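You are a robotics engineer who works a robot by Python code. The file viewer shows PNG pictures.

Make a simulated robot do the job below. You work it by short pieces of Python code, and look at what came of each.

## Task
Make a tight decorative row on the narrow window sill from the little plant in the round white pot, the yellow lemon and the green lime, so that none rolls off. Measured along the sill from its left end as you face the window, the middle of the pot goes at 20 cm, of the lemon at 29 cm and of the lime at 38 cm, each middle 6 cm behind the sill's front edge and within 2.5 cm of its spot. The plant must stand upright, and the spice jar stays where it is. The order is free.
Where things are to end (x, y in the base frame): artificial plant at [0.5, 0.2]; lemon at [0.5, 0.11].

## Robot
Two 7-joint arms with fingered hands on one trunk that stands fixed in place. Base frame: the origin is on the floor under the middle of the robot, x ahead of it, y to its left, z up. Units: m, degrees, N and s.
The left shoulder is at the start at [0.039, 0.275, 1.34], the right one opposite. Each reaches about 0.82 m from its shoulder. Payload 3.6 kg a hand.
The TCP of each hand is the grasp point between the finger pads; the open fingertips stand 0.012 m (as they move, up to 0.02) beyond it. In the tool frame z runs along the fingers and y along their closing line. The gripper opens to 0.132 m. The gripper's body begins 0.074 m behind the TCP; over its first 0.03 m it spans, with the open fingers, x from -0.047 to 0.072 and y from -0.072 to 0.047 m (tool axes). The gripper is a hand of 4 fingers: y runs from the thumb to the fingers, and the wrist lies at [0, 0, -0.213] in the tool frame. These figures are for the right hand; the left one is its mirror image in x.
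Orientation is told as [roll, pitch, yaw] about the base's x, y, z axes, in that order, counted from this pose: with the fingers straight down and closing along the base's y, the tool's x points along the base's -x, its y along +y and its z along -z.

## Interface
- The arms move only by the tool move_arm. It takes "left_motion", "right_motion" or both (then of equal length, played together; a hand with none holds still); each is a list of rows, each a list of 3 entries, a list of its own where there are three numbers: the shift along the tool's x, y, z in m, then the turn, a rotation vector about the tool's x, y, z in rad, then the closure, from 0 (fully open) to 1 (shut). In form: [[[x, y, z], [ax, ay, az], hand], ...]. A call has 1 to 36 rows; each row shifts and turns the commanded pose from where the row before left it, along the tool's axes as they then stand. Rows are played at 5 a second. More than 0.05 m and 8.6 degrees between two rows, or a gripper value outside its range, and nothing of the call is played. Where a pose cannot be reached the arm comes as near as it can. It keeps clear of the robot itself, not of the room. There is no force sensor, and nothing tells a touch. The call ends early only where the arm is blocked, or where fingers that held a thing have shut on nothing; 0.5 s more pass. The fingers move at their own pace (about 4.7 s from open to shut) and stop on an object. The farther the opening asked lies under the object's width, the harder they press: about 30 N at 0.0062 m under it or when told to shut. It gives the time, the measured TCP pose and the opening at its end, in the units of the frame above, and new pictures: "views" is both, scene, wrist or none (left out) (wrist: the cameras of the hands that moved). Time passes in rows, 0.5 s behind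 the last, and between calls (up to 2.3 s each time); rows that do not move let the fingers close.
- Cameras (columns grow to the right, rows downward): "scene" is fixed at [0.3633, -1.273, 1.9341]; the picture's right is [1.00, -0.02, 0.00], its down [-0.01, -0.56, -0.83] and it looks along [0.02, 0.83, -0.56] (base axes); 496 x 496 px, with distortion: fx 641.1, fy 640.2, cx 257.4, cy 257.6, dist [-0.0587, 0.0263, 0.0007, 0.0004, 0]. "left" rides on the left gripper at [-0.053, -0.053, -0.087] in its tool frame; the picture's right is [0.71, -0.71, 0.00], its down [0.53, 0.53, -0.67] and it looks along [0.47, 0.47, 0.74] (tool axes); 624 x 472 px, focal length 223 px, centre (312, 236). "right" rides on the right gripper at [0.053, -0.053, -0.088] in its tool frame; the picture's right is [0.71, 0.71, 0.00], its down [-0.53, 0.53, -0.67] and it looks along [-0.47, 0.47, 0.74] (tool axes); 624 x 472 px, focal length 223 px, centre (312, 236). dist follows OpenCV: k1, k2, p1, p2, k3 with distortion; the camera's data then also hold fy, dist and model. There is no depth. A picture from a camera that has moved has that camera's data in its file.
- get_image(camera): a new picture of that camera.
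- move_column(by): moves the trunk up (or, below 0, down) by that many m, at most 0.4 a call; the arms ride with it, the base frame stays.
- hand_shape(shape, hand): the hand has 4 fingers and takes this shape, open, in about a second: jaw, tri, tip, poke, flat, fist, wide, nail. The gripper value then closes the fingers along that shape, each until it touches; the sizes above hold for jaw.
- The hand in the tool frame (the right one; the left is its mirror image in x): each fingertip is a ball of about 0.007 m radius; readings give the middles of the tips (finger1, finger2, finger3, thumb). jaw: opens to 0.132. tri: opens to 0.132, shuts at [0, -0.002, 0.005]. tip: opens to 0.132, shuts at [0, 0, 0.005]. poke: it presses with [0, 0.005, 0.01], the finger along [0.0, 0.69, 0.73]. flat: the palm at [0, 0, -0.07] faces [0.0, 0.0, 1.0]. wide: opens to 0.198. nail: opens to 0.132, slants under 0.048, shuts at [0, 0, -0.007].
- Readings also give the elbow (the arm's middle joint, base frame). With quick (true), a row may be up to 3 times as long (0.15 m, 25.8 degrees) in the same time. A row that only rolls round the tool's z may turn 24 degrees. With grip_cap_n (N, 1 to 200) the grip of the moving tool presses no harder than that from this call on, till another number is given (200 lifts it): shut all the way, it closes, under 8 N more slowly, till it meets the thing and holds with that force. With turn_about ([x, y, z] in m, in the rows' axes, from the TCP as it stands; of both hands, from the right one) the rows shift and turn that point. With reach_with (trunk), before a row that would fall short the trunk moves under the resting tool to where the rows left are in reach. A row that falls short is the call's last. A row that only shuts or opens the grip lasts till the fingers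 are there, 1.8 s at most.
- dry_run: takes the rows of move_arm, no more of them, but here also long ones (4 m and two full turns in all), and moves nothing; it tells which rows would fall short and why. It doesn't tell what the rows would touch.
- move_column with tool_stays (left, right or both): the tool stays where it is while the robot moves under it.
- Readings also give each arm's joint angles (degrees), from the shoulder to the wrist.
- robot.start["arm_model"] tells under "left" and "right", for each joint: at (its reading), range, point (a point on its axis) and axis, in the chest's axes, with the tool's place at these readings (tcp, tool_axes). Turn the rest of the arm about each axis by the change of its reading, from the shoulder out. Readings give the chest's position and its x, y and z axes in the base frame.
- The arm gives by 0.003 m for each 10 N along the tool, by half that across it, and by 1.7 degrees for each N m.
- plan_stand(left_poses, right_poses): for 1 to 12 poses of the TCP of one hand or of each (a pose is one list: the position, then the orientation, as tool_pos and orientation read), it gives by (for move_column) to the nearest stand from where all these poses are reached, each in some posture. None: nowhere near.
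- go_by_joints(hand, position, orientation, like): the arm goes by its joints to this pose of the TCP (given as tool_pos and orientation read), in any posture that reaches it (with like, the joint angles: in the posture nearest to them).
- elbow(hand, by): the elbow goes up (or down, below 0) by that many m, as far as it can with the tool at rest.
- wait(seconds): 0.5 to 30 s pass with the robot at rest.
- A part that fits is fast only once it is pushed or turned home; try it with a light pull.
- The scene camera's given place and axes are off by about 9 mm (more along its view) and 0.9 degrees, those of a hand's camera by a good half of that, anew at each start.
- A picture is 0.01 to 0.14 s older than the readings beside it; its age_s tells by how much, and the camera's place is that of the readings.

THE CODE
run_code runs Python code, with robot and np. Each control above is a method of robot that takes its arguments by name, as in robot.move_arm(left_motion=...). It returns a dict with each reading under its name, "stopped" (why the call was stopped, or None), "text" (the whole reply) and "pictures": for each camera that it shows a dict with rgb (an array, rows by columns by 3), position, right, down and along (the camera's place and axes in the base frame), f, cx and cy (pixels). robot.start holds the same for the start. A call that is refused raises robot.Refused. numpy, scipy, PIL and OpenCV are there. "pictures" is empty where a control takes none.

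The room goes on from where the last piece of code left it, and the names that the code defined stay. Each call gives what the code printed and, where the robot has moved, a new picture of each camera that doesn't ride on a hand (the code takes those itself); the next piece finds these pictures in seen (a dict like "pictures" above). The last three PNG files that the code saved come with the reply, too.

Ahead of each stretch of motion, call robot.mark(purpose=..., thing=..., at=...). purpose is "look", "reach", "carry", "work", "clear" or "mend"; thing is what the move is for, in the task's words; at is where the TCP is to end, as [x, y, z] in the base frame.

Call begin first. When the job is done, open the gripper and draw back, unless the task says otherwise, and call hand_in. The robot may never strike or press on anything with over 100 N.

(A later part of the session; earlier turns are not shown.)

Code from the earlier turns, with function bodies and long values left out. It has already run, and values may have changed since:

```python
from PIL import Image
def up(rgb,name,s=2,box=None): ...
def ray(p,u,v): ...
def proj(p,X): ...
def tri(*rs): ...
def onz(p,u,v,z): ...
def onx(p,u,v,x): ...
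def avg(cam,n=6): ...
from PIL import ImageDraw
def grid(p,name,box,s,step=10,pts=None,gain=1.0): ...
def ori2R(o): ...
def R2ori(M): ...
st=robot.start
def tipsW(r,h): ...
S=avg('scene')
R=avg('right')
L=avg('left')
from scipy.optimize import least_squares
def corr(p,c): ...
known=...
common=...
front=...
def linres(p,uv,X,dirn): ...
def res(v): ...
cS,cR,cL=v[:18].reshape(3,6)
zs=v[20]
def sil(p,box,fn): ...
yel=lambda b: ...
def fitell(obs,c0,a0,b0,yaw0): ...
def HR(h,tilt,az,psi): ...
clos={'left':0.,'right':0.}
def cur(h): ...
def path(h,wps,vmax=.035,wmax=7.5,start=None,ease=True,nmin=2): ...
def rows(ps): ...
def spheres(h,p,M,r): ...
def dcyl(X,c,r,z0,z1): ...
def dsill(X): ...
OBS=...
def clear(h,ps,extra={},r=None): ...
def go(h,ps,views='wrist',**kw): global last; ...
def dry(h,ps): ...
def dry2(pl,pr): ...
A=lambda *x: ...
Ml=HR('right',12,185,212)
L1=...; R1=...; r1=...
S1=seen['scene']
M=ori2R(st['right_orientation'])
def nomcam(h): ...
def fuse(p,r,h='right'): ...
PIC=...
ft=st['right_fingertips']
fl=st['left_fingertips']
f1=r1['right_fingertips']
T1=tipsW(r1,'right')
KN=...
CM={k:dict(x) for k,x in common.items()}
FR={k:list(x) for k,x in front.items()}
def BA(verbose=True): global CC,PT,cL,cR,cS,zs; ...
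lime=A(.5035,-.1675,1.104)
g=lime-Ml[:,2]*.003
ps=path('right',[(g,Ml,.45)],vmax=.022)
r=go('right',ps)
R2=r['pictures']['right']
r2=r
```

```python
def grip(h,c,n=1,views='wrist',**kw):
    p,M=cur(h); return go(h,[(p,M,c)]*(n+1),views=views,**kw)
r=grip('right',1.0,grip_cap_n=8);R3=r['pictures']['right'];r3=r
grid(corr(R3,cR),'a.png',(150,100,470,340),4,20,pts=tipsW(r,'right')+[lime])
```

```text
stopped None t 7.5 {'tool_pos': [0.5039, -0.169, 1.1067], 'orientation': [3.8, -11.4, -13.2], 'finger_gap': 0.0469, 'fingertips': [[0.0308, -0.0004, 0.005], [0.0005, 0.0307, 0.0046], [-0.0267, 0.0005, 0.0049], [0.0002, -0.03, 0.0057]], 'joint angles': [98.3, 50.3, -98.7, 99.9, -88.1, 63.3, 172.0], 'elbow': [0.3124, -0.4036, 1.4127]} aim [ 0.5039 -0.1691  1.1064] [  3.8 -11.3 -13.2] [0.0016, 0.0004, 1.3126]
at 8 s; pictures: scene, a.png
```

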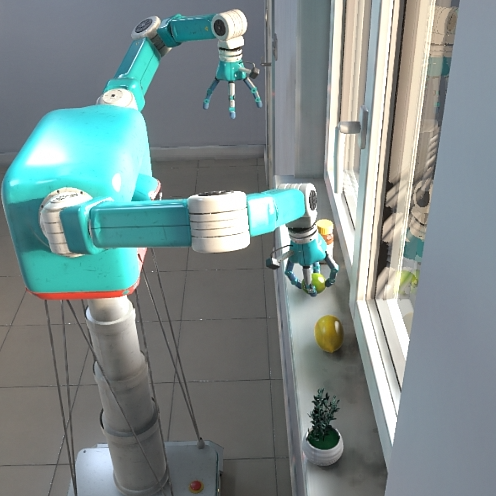

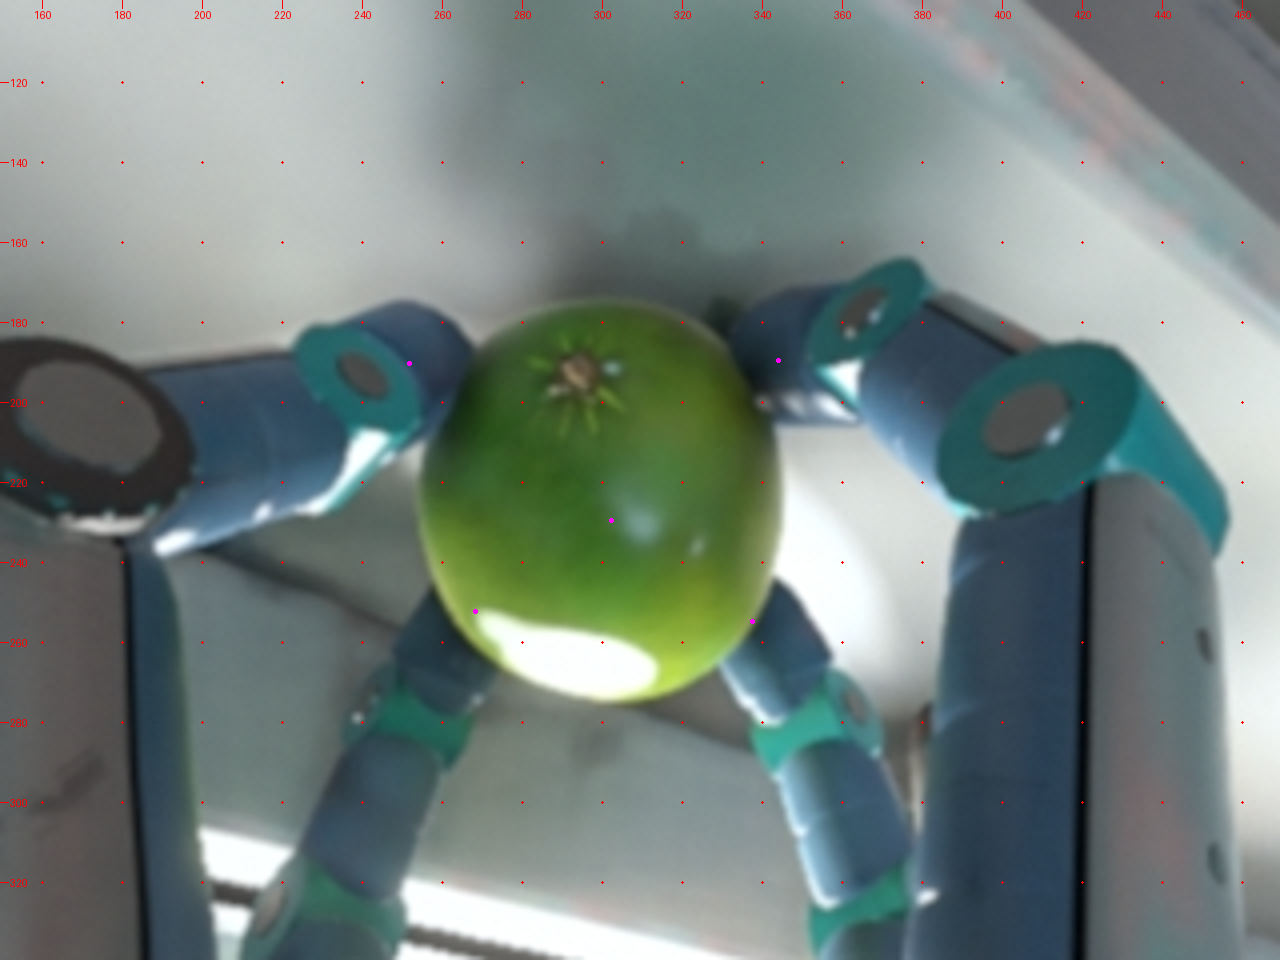

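```python
OBS['jar']=lambda X:dcyl(X,(.535,-.049),.022,zs,1.184)
Ml2=HR('right',12,188,215)
ps=path('right',[(A(.492,-.165,1.16),Ml,1),(A(.468,-.115,1.213),Ml2,1),(A(.468,-.03,1.213),Ml2,1),(A(.494,.021,1.165),Ml2,1),(A(.501,.020,1.116),Ml2,1)],vmax=.024)
print(len(ps),clear('right',ps,r=.03),'lime-jar',min(OBS['jar'](p[0][None])[0] for p in ps)-.028)
t=robot.dry_run(right_motion=rows(ps))['text'];print(t)
c=clear('right',ps,r=.03)
if 'every row' in t and c['jar']>.01:
    robot.mark(purpose='carry',thing='green lime',at=[.501,.020,1.1065])
    r=go('right',ps);R4=r['pictures']['right'];r4=r
    grid(corr(R4,cR),'a.png',(0,0,624,472),2,40,pts=tipsW(r,'right'))
```

```text
19 {'jar': 0.02, 'window': 0.01, 'sill': 0.007, 'handle': 0.013} lime-jar 0.025642822406479842
every row is in reach
right fingertips at the last pose, as now bent (base frame): [[0.473, 0.027, 1.104], [0.508, 0.051, 1.113], [0.529, 0.016, 1.116], [0.498, -0.008, 1.109]]
stopped None t 11.6 {'tool_pos': [0.5018, 0.021, 1.1152], 'orientation': [3.9, -11.4, -11.1], 'finger_gap': 0.0469, 'fingertips': [[0.0308, -0.0004, 0.005], [0.0005, 0.0307, 0.0046], [-0.0267, 0.0005, 0.0049], [0.0002, -0.03, 0.0057]], 'joint angles': [114.6, 17.0, -111.6, 75.9, -65.3, 55.3, 172.3], 'elbow': [0.3262, -0.2126, 1.4496]} aim [0.501 0.02  1.116] [  3.758  -11.4046 -10.3754] [0.0016, 0.0005, 1.313]
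at 12 s; pictures: scene, a.png
```

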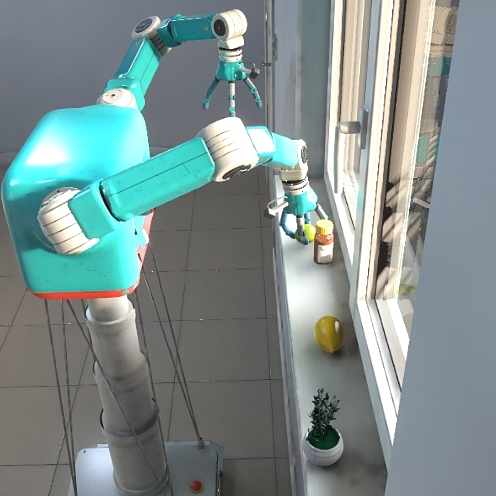

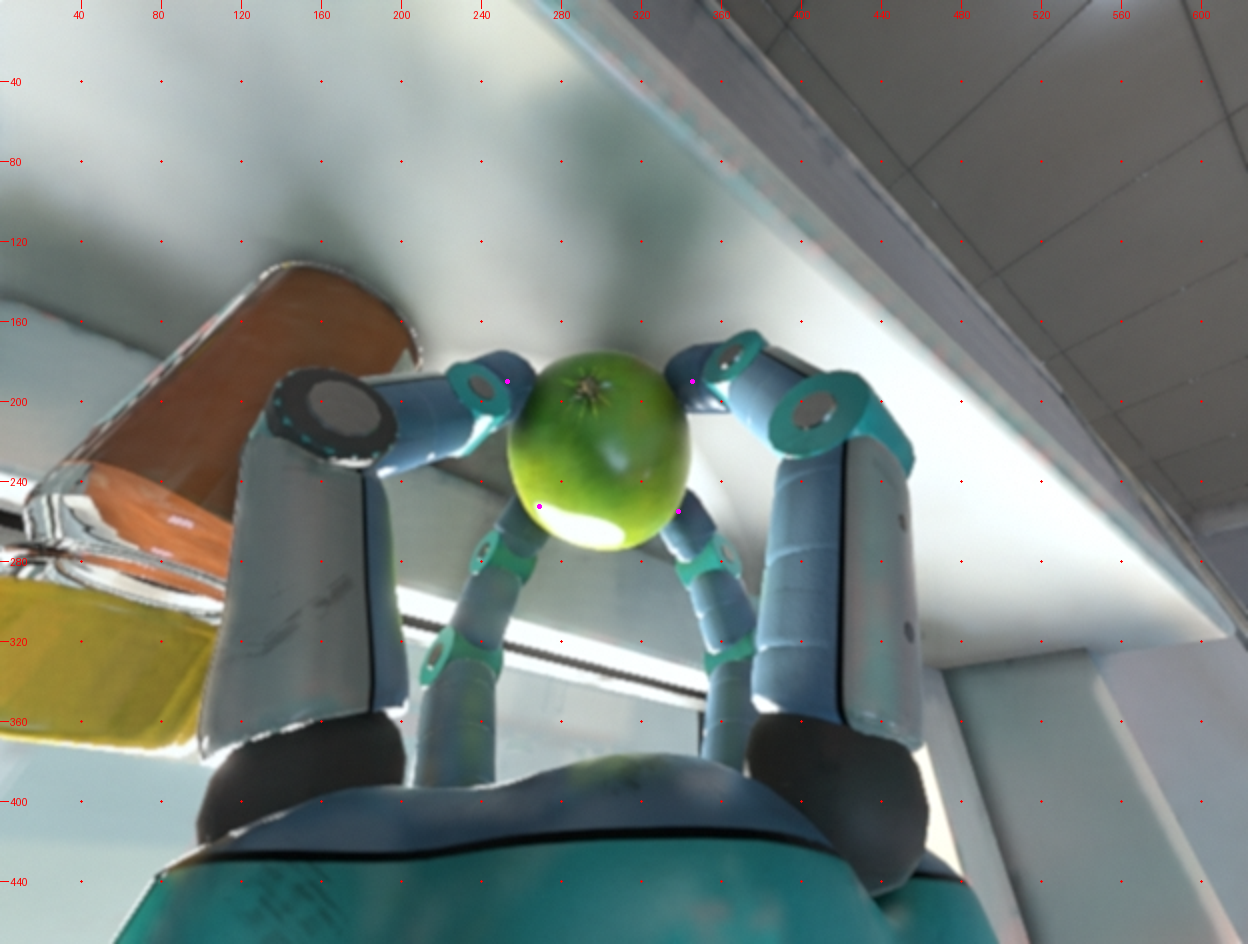

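```python
p,M=cur('right')
ps=[(p,M,1),(p+A(0,0,-.005),M,1),(p+A(0,0,-.008),M,1),(p+A(0,0,-.0095),M,1)]
r=go('right',ps);R5=r['pictures']['right']
grid(corr(R5,cR),'a.png',(150,100,470,340),3,20)
robot.mark(purpose='clear',thing='green lime',at=[.46,.02,1.22])
p,M=cur('right')
r=go('right',[(p,M,c) for c in (1,.64,.61,.57,.52,.49)]);R6=r['pictures']['right'];r6=r
grid(corr(R6,cR),'b.png',(150,100,470,340),3,20)
```

```text
stopped None t 12.7 {'tool_pos': [0.5018, 0.021, 1.1064], 'orientation': [3.9, -11.5, -10.9], 'finger_gap': 0.0464, 'fingertips': [[0.0308, -0.0004, 0.005], [0.0005, 0.0307, 0.0046], [-0.0267, 0.0005, 0.0049], [0.0002, -0.03, 0.0057]], 'joint angles': [113.9, 16.5, -112.1, 75.8, -65.9, 54.4, 172.8], 'elbow': [0.3271, -0.209, 1.4409]} aim [0.5018 0.021  1.1057] [  3.9 -11.4 -11.1] [0.0015, 0.0005, 1.313]
stopped None t 14.7 {'tool_pos': [0.5015, 0.0211, 1.1059], 'orientation': [3.7, -11.3, -11.0], 'finger_gap': 0.0675, 'fingertips': [[0.0398, -0.0002, 0.0053], [-0.0004, 0.0397, 0.0049], [-0.04, -0.0003, 0.0051], [-0.0005, -0.0398, 0.0055]], 'joint angles': [113.9, 16.4, -112.1, 75.8, -65.9, 54.4, 172.9], 'elbow': [0.3271, -0.209, 1.4409]} aim [0.5018 0.021  1.1064] [  3.9 -11.5 -10.9] [0.0015, 0.0005, 1.313]
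at 15 s; pictures: scene, a.png, b.png
```

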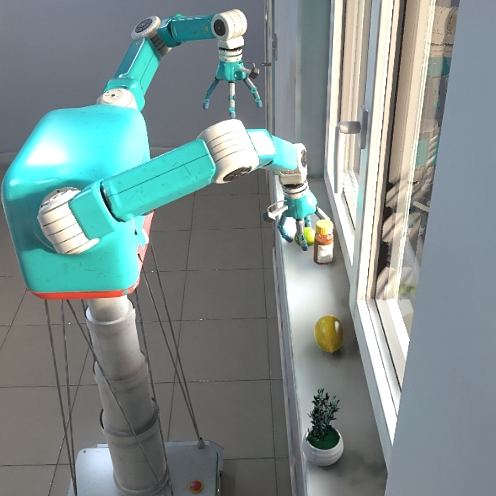

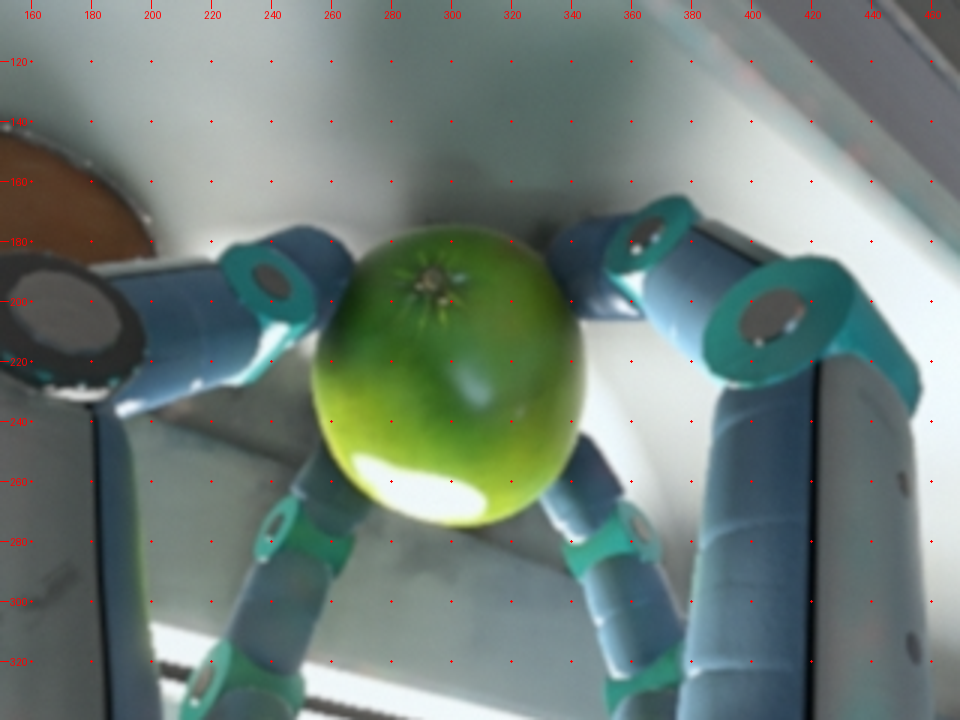

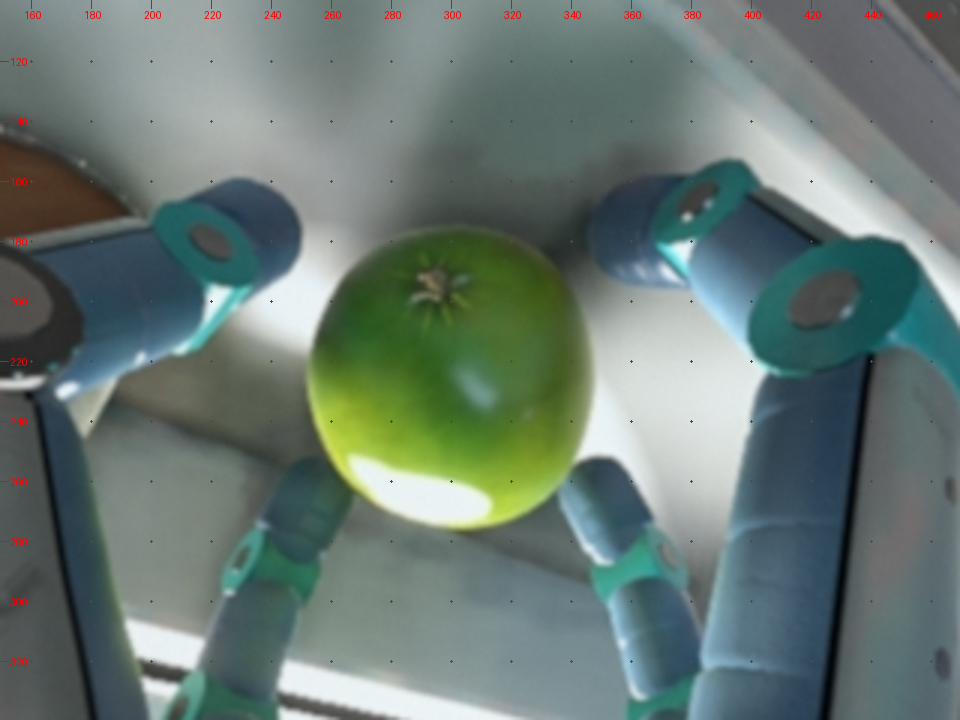

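```python
Sc=CC['S']
pot=onz(Sc,322.6,445.2,zs+.028);print(pot)
p,M=cur('right')
Mp=HR('right',38,180,180)
pre=pot-Mp[:,2]*.13
ps=path('right',[(p-M[:,2]*.055,M,.49),(A(.445,-.01,1.235),HR('right',15,188,222),.45),(A(.42,-.3,1.25),HR('right',24,185,218),.38),(A(.395,-.52,1.225),HR('right',34,180,192),.32),(pre,Mp,.3)],vmax=.04)
EX={'plant':lambda X:dcyl(X,pot[:2],.03,zs,zs+.165),'lime':lambda X:np.linalg.norm(X-A(.502,.021,1.104),axis=1)-.025,'lemon':lambda X:np.linalg.norm(X-A(.515,-.337,1.109),axis=1)-.04}
print(len(ps),clear('right',ps,EX))
t=robot.dry_run(right_motion=rows(ps))['text'];print(t)
```

```text
[ 0.474  -0.6082  1.1098]
23 {'jar': 0.02, 'window': 0.012, 'sill': 0.004, 'handle': 0.051, 'plant': 0.008, 'lime': 0.009, 'lemon': 0.117}
every row is in reach
right fingertips at the last pose, as now bent (base frame): [[0.377, -0.58, 1.19], [0.422, -0.58, 1.225], [0.422, -0.637, 1.225], [0.377, -0.637, 1.19]]
at 15 s; pictures: scene
```

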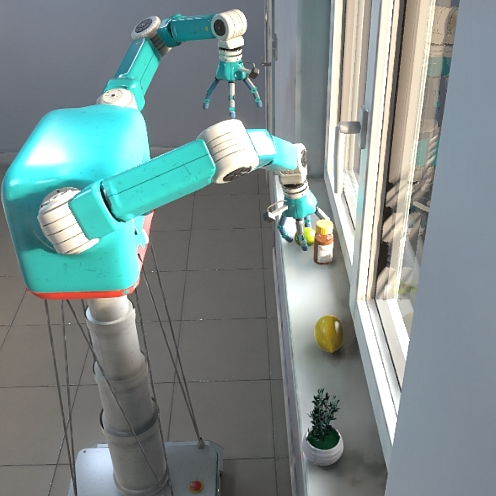

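```python
pre=pot-Mp[:,2]*.14
ps=path('right',[(p-M[:,2]*.055,M,.49),(A(.445,-.01,1.235),HR('right',15,188,222),.45),(A(.42,-.3,1.25),HR('right',24,185,218),.38),(A(.388,-.52,1.23),HR('right',34,180,192),.32),(pre,Mp,.3)],vmax=.04)
print(len(ps),clear('right',ps,EX))
robot.mark(purpose='reach',thing='little plant in the round white pot',at=[.474,-.608,1.114])
r=go('right',ps);r7=r
R7=fuse(avg('right'),r);S7=avg('scene')
grid(corr(R7,cR),'a.png',(0,0,624,472),2,40,pts=tipsW(r,'right')+[pot,pot+A(0,0,.125)])
grid(corr(R7,cR),'b.png',(220,90,390,320),5,10,pts=[pot,pot+A(0,0,.125)],gain=1.3)
grid(corr(S7,cS),'c.png',(190,290,390,496),5,10,pts=tipsW(r,'right'))
```

```text
23 {'jar': 0.02, 'window': 0.012, 'sill': 0.004, 'handle': 0.051, 'plant': 0.014, 'lime': 0.009, 'lemon': 0.117}
stopped None t 19.6 {'tool_pos': [0.3905, -0.6094, 1.2194], 'orientation': [28.8, -25.7, -51.4], 'finger_gap': 0.0903, 'fingertips': [[0.0516, 0.0, 0.0052], [0.0002, 0.0519, 0.0043], [-0.0521, -0.0001, 0.0049], [0.0005, -0.052, 0.0044]], 'joint angles': [128.1, 129.3, -126.2, 106.7, -85.3, 55.9, 134.3], 'elbow': [-0.0304, -0.5834, 1.3698]} aim [ 0.3878 -0.6082  1.2202] [ 28.9186 -25.8068 -51.7615] [0.0003, -0.0002, 1.3164]
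at 20 s; pictures: scene, a.png, b.png, c.png
```

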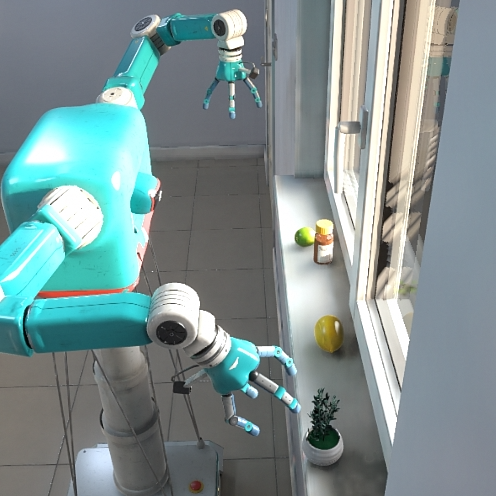

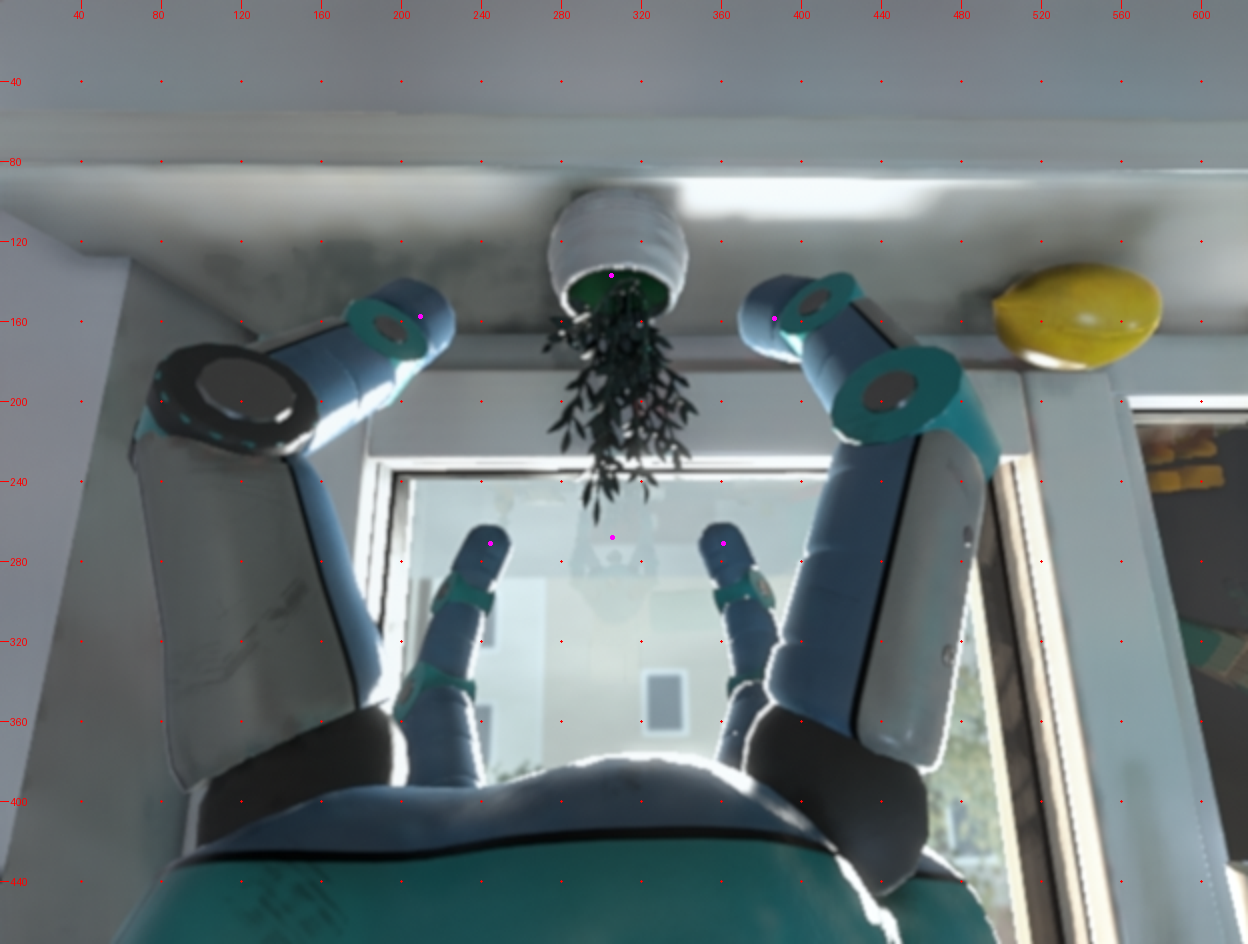

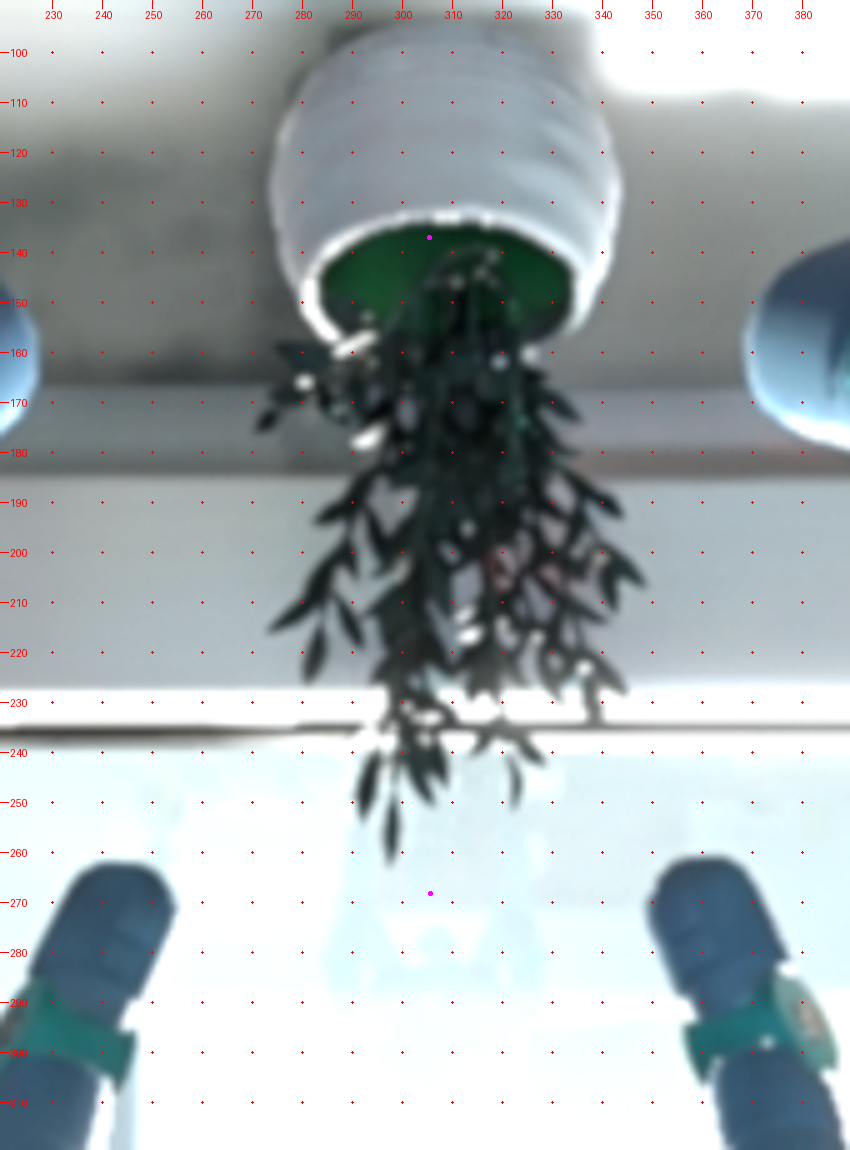

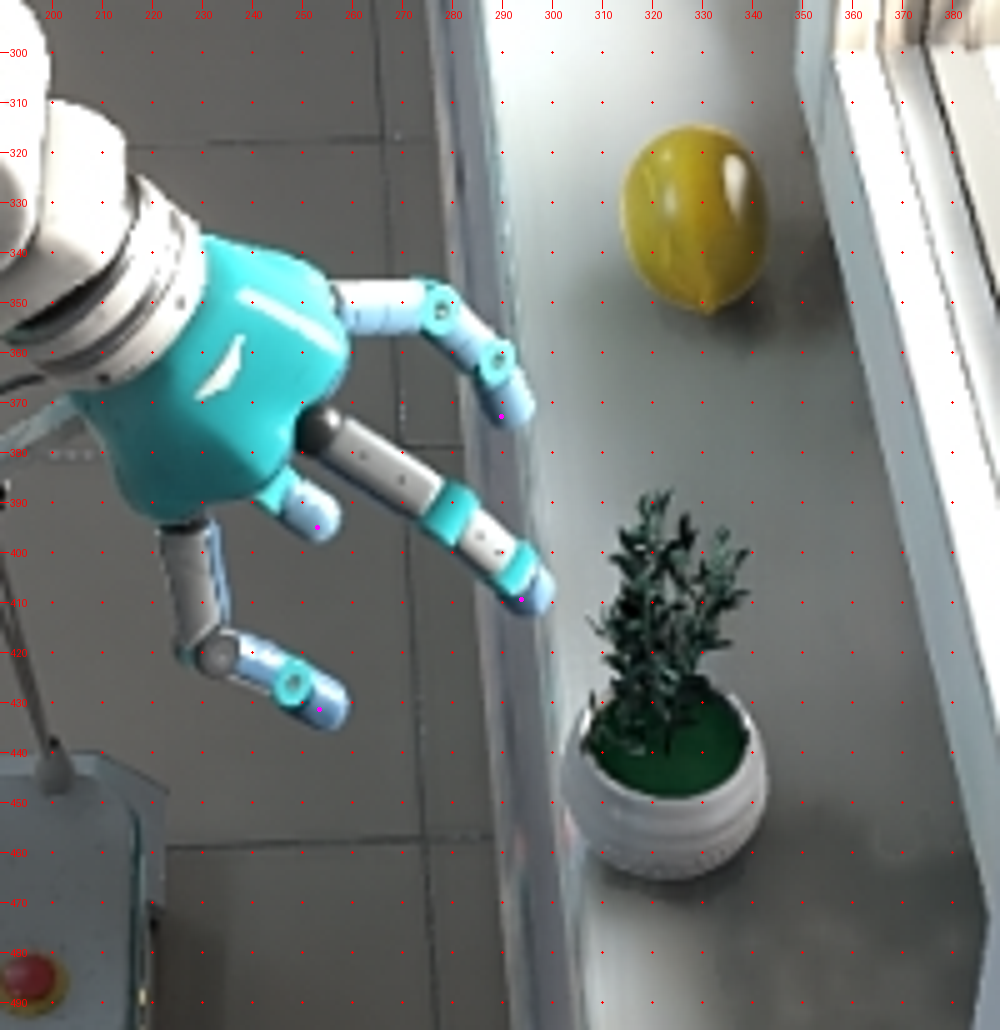

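```python
t=robot.dry_run(right_motion=[[[0,0,0],[0,0,0],.3]])['text'];print(t)
import re,ast
def drytips(h='right'):
    t=robot.dry_run(**{h+'_motion':[[[0,0,0],[0,0,0],clos[h]]]})['text']
    return np.array(ast.literal_eval(re.search(h+r' fingertips.*: (\[\[.*\]\])',t).group(1)))
T7=drytips();print(np.array(tipsW(r7,'right')))
grid(R7,'a.png',(265,80,355,180),10,10,gain=1.5)
grid(S7,'b.png',(295,415,350,475),16,5,gain=1.5)
grid(R7,'c.png',(480,70,600,200),7,10,gain=1.2)
```

```text
every row is in reach
right fingertips at the last pose, as now bent (base frame): [[0.364, -0.572, 1.193], [0.422, -0.572, 1.238], [0.422, -0.646, 1.238], [0.365, -0.646, 1.193]]
[[ 0.3647 -0.573   1.1929]
 [ 0.4218 -0.5724  1.2384]
 [ 0.4227 -0.6461  1.2381]
 [ 0.3641 -0.646   1.1931]]
at 20 s; pictures: scene, a.png, b.png, c.png
```

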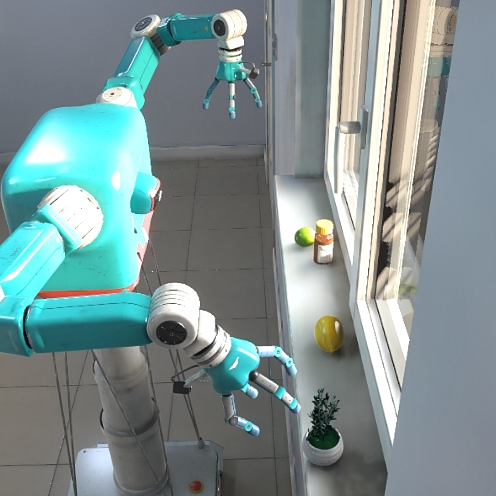

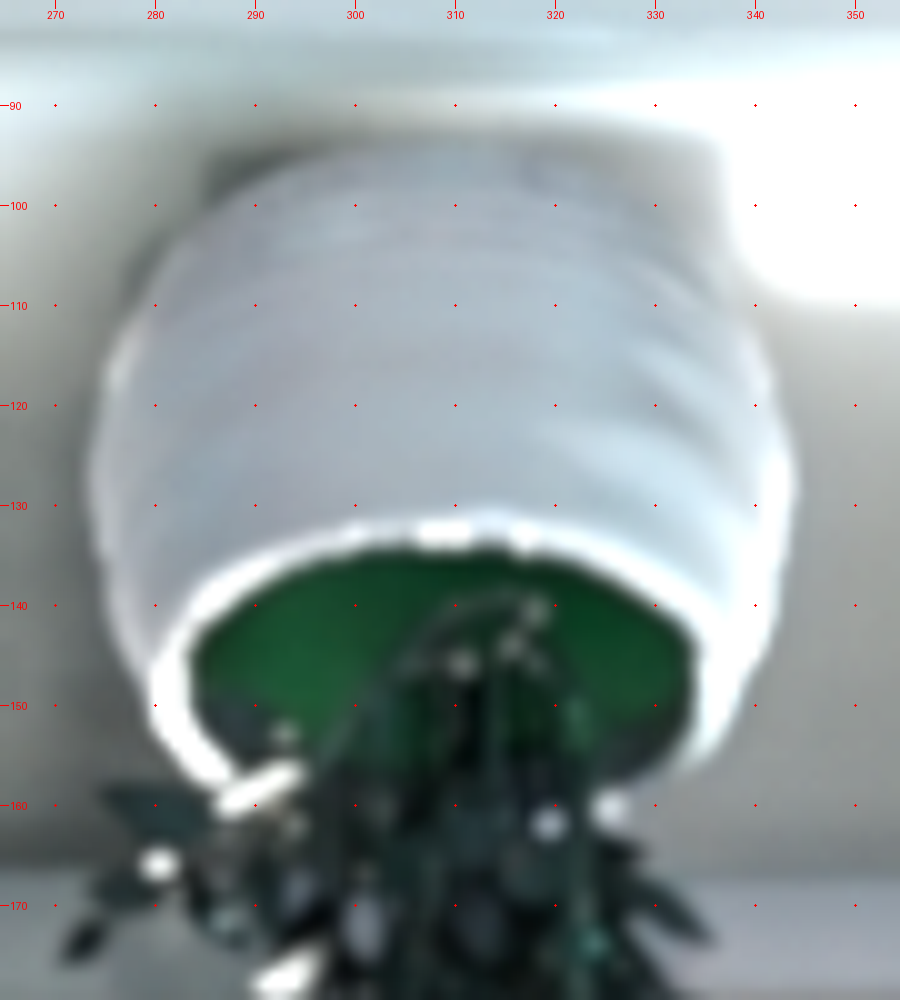

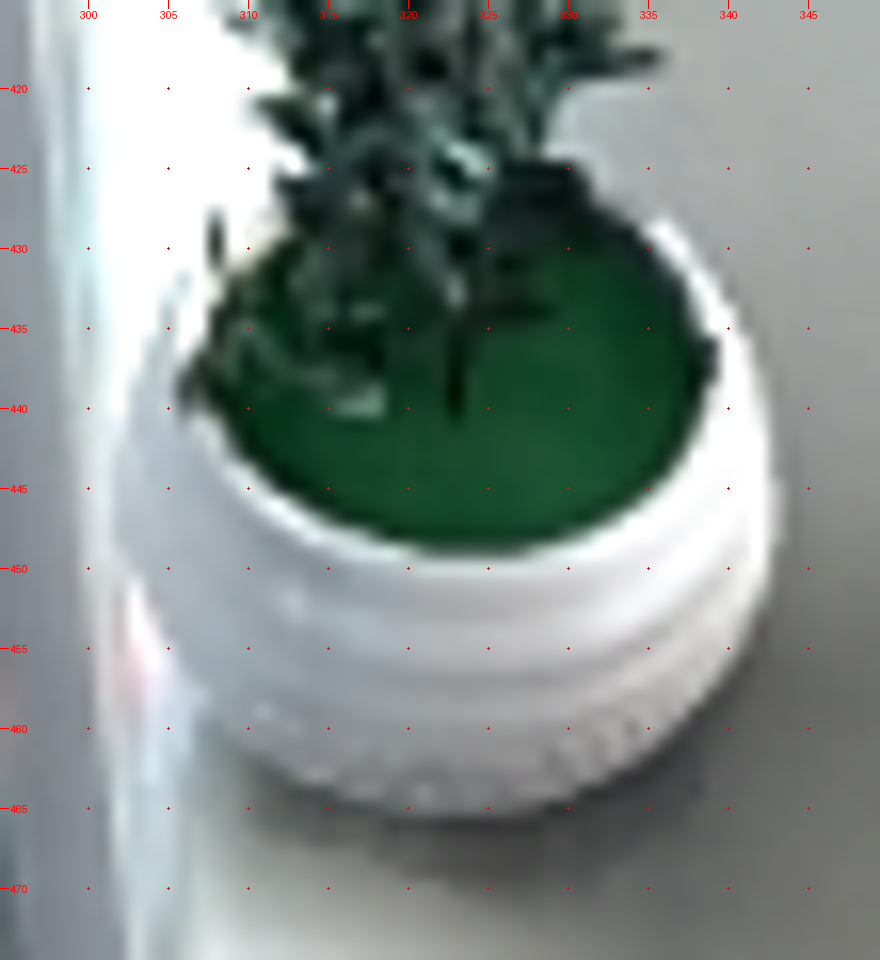

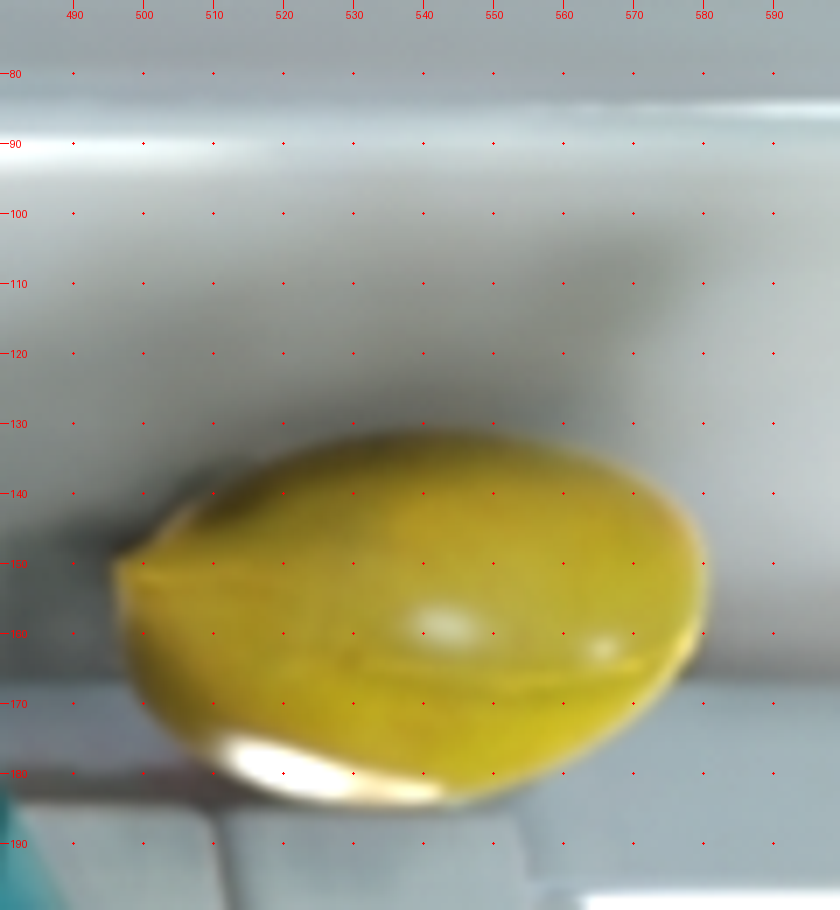

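```python
PIC['R7']=(R7,1,1);PIC['R2']=(fuse(R2,r2),1,1)
KN+=[('S',T7[i],uv,.7) for i,uv in enumerate([(253.3,393.5),(291.8,370.7),(295.7,408.2),(254.7,431)])]
CM['lemon']['R7']=(537,157.7);CM['lemtip']={'S':(331.3,351.5),'R':(209.3,127.8),'R7':(496.5,151)}
CM['rim']={'S':(323.2,436.3),'R7':(308.7,148.5)}
CM['lime']['R2']=(302,225);CM['limestem']['R2']=(296,193.5)
FR['R7']=[(40,83.5),(300,84.5),(560,86)]
BA()
rimpts={'S':[(308.5,441),(312,446),(317,448.3),(324,449.2),(330,448),(336,444),(339,437),(336.5,431),(331,426)],'R7':[(283.5,148),(285,143),(292,137.5),(300,135),(310,134.3),(320,135.5),(328,139),(333.5,144),(334,151),(287,156)]}
def f(w):
    return [ (np.linalg.norm(onz(CC[c],*uv,w[2])[:2]-w[:2])-w[3])*1000 for c in rimpts for uv in rimpts[c]]
s=least_squares(f,[.474,-.606,1.125,.025],x_scale=.01);print('rim inner',s.x,np.std(s.fun));rim=s.x
outl={'S':[(301.7,446),(302.5,440),(303.5,452.5),(307,459),(313,463.5),(322,465.7),(331,464),(337.5,459),(341.5,453),(343.3,446),(342,438)],
      'R7':[(273.3,128),(274.5,140),(275,117),(279,108),(285,101),(293,96),(308,93.3),(322,95),(331,101),(337,108),(342,118),(344,128),(342.5,140)]}
def f(w):
    out=[]
    for c in outl:
        for uv in outl[c]:
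            o,d=ray(CC[c],*uv);k=A(w[3],w[3],w[4]);o=(o-w[:3])/k;d=d/k;d/=np.linalg.norm(d);out.append((np.linalg.norm(np.cross(o,d))-1)*32)
    return out
s=least_squares(f,[.474,-.606,1.105,.032,.032],x_scale=.01);print('belly',s.x,np.round(s.fun,1));belly=s.x
for n,a,b in[('top',(323,388),(322.5,251)),('top2',(318,388.5),(297.5,262)),('lowleaf',(308,428),(271,176)),('x+',(334,395),(339,234))]:
    X,e=tri(ray(CC['S'],*a),ray(CC['R7'],*b));print(n,X-A(*rim[:2],zs),np.round(e,4))
```

```text
[-0.0003 -0.0016 -0.0097 -0.0136 -0.0058  0.0153] [ 0.0046 -0.0018  0.0022 -0.0028  0.0128  0.0051] front,z,yaw [ 0.4436  1.0811 -0.0014] [0.0013 0.0017 0.0034]
lemon [ 0.5146 -0.3375  1.1081] [0.0013 0.0014 0.0015]
lime [ 0.5022 -0.1688  1.1026] [0.0014 0.0012 0.0017]
cap [ 0.5351 -0.0492  1.1815] [0.0021 0.0047 0.0037]
limestem [ 0.4794 -0.1839  1.1086] [0.0014 0.0011 0.0021]
estop [ 0.177  -0.0507  0.2444] [0.0036 0.0048 0.0086]
ball [0.1856 0.1084 0.2432] [0.0038 0.0063 0.0098]
ball2 [ 0.1268 -0.161   0.2463] [0.0048 0.0042 0.0161]
corner [0.4441 0.397  1.0781] [0.0015 0.0023 0.002 ]
lemtip [ 0.5157 -0.381   1.0986] [0.0014 0.0013 0.0017]
rim [ 0.4737 -0.6035  1.1222] [0.0014 0.0016 0.0018]
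outliers [('kS', -2.3)]
rim inner [ 0.4736 -0.6041  1.1235  0.0249] 0.7486221201469982
belly [ 0.4733 -0.6042  1.1041  0.0337  0.0309] [-0.  -0.8 -0.2  0.9  0.9  0.6  0.3 -0.4 -0.4 -0.1 -0.2 -0.3  0.2 -0.2
 -0.  -0.  -0.4 -1.   0.  -0.1 -0.1  0.1  0.5  0.5]
top [-0.0031  0.0119  0.1397] [0.0005 0.0005]
top2 [-0.0133 -0.0063  0.1523] [0.0045 0.0045]
lowleaf [-0.0299 -0.0259  0.0869] [0.0053 0.0053]
x+ [0.0165 0.0254 0.1173] [0.0051 0.0051]
at 20 s; pictures: none, as the robot has not moved
```

```python
tipsR=[(271,176),(274,158.5),(283,194),(273,216),(281,226),(292.5,254),(297.5,262),(322.5,251),(329,243),(339,234),(345,228),(348,207),(344,193),(335,174)]
box=(295,378,352,455);s=14
im=Image.fromarray(np.clip(S7['rgb']*1.6,0,255).astype(np.uint8)).crop(box);im=im.resize((im.width*s,im.height*s),Image.BICUBIC);im.save('b.png');d=ImageDraw.Draw(im)
for i,uv in enumerate(tipsR):
    Xs=[onx(CC['R7'],*uv,rim[0]+dx) for dx in np.arange(-.03,.031,.01)]
    q=[tuple((proj(CC['S'],X)-box[:2]+.5)*s) for X in Xs];col=[(255,0,0),(255,255,0),(255,0,255),(0,200,255)][i%4]
    d.line(q,fill=col);d.text(q[0],str(i),fill=col);d.text(q[-1],str(i),fill=col)
    for x,y in q:d.ellipse([x-2,y-2,x+2,y+2],fill=col)
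    print(i,uv,Xs[1]-A(*rim[:2],zs),Xs[5]-A(*rim[:2],zs))
im.save('a.png')
grid(R7,'c.png',(260,140,360,270),8,10,gain=2.5)
```

```text
0 (271, 176) [-0.02   -0.0316  0.078 ] [ 0.02   -0.0386  0.0593]
1 (274, 158.5) [-0.02   -0.0294  0.0622] [ 0.02   -0.0359  0.0399]
2 (283, 194) [-0.02   -0.0213  0.0938] [ 0.02   -0.026   0.0787]
3 (273, 216) [-0.02   -0.0291  0.1125] [ 0.02   -0.0356  0.1017]
4 (281, 226) [-0.02   -0.0225  0.1208] [ 0.02   -0.0275  0.1119]
5 (292.5, 254) [-0.02   -0.0132  0.1433] [ 0.02   -0.016   0.1396]
6 (297.5, 262) [-0.02   -0.0092  0.1496] [ 0.02   -0.0111  0.1473]
7 (322.5, 251) [-0.02    0.0104  0.1411] [0.02   0.013  0.1368]
8 (329, 243) [-0.02    0.0157  0.1348] [0.02   0.0195 0.129 ]
9 (339, 234) [-0.02    0.0239  0.1275] [0.02   0.0296 0.1202]
10 (345, 228) [-0.02    0.0289  0.1227] [0.02   0.0357 0.1142]
11 (348, 207) [-0.02    0.0319  0.1051] [0.02   0.0394 0.0926]
12 (344, 193) [-0.02    0.029   0.0931] [0.02   0.0359 0.0778]
13 (335, 174) [-0.02    0.022   0.0763] [0.02   0.0273 0.0571]
at 20 s; pictures: b.png, a.png, c.png
```

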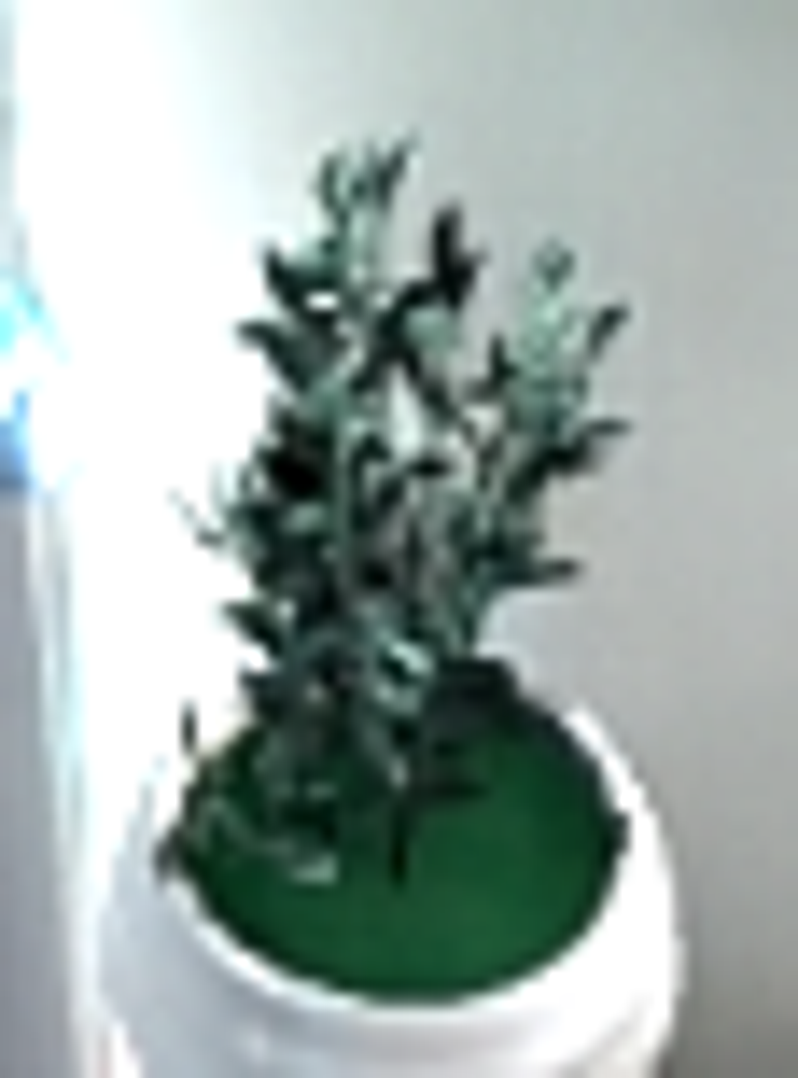

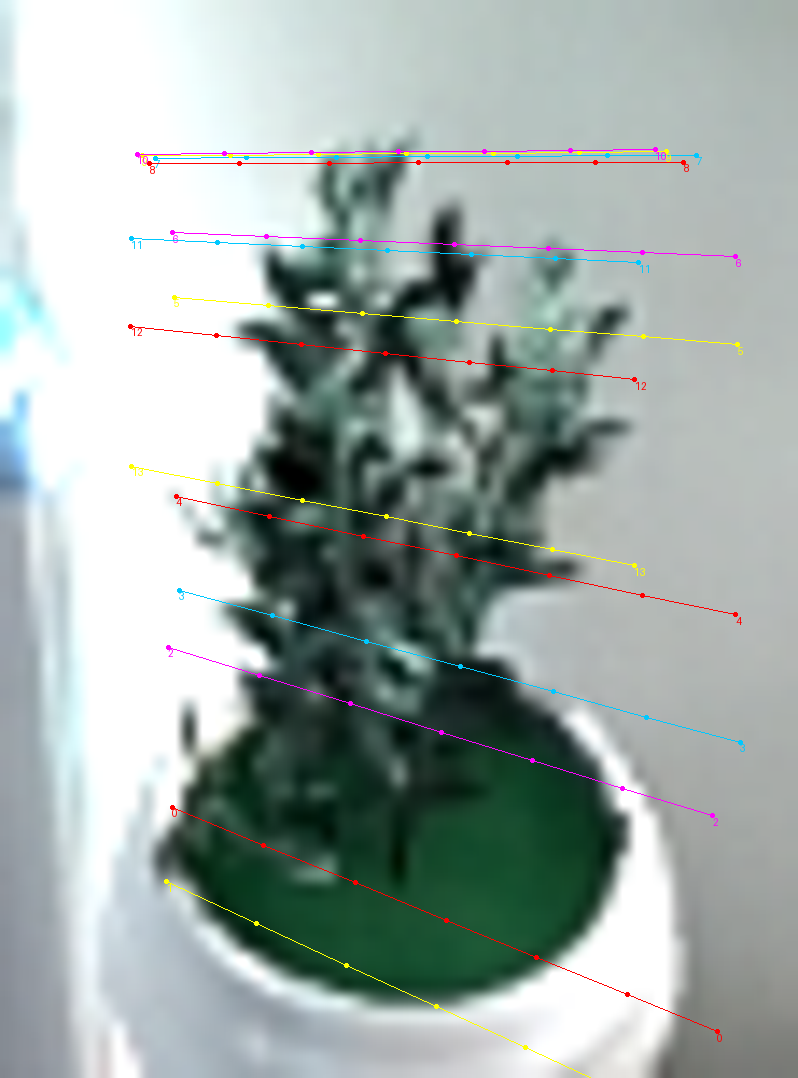

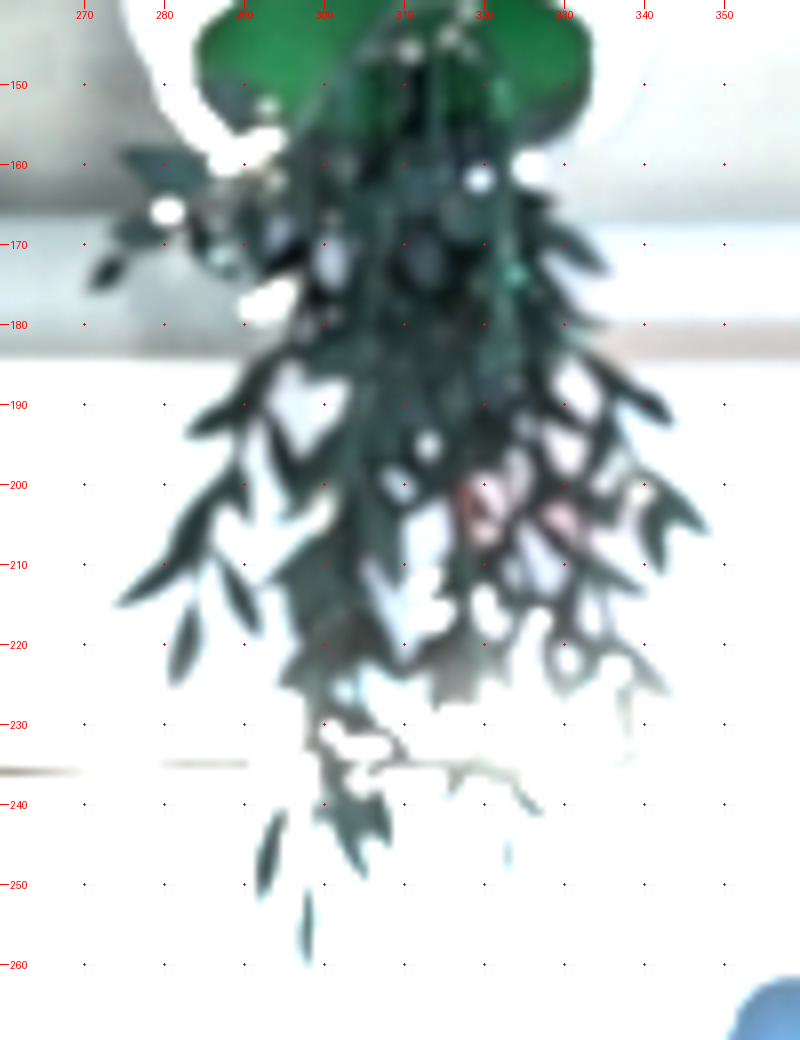

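```python
Rn=CC['Rn'];M7=ori2R(r7['right_orientation']);p7=np.array(r7['right_tool_pos'])
def hit(o,d,ax,val): return o+d*(val-o[ax])/d[ax]
for w in(.008,.01):
    print('w',w)
    for n,uv,ax,sg in[('f1 mid',(444,195),1,-1),('f1 dist',(406.5,149.5),1,-1),('th mid',(123,194),0,1),('th dist',(195,165),0,1),('f1 mid r.043',(429,198),1,-1),('f1 mid r.031',(406,204.5),1,-1),('f1 mid open',(439.5,196.5),1,-1)]:
        print(n,hit(*ray(Rn,*uv),ax,sg*w))
    for n,uv,ax,sg in[('S f2 mid',(277.6,351.5),0,-1),('S f2 dist',(289,361.3),0,-1),('S th mid',(232.8,420),0,-1),('S th dist',(248,426.2),0,-1),('S f2 base',(257,351),0,0),('S th base',(226,394),0,0),('S f3 base',(253,375),1,0)]:
        o,d=ray(CC['S'],*uv);print(n,hit(M7.T@(o-p7),M7.T@d,ax,sg*w))
```

```text
w 0.008
f1 mid [ 0.059  -0.008  -0.0403]
f1 dist [ 0.0592 -0.008  -0.013 ]
th mid [ 0.008  -0.0602 -0.0409]
th dist [ 0.008  -0.0534 -0.0154]
f1 mid r.043 [ 0.0561 -0.008  -0.0384]
f1 mid r.031 [ 0.0509 -0.008  -0.0357]
f1 mid open [ 0.0581 -0.008  -0.0399]
S f2 mid [-0.008   0.0594 -0.0424]
S f2 dist [-0.008   0.0602 -0.0148]
S th mid [-0.008  -0.0613 -0.045 ]
S th dist [-0.008  -0.0547 -0.0162]
S f2 base [ 0.      0.041  -0.0687]
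S th base [ 0.     -0.0372 -0.0736]
S f3 base [-0.0397 -0.     -0.0794]
w 0.01
f1 mid [ 0.0588 -0.01   -0.0424]
f1 dist [ 0.0591 -0.01   -0.0165]
th mid [ 0.01   -0.0598 -0.0427]
th dist [ 0.01   -0.0533 -0.0183]
f1 mid r.043 [ 0.0561 -0.01   -0.0406]
f1 mid r.031 [ 0.0511 -0.01   -0.0381]
f1 mid open [ 0.058  -0.01   -0.0421]
S f2 mid [-0.01    0.0588 -0.0438]
S f2 dist [-0.01    0.0596 -0.0163]
S th mid [-0.01   -0.0617 -0.0464]
S th dist [-0.01   -0.0551 -0.0177]
S f2 base [ 0.      0.041  -0.0687]
S th base [ 0.     -0.0372 -0.0736]
S f3 base [-0.0397 -0.     -0.0794]
at 20 s; pictures: none, as the robot has not moved
```

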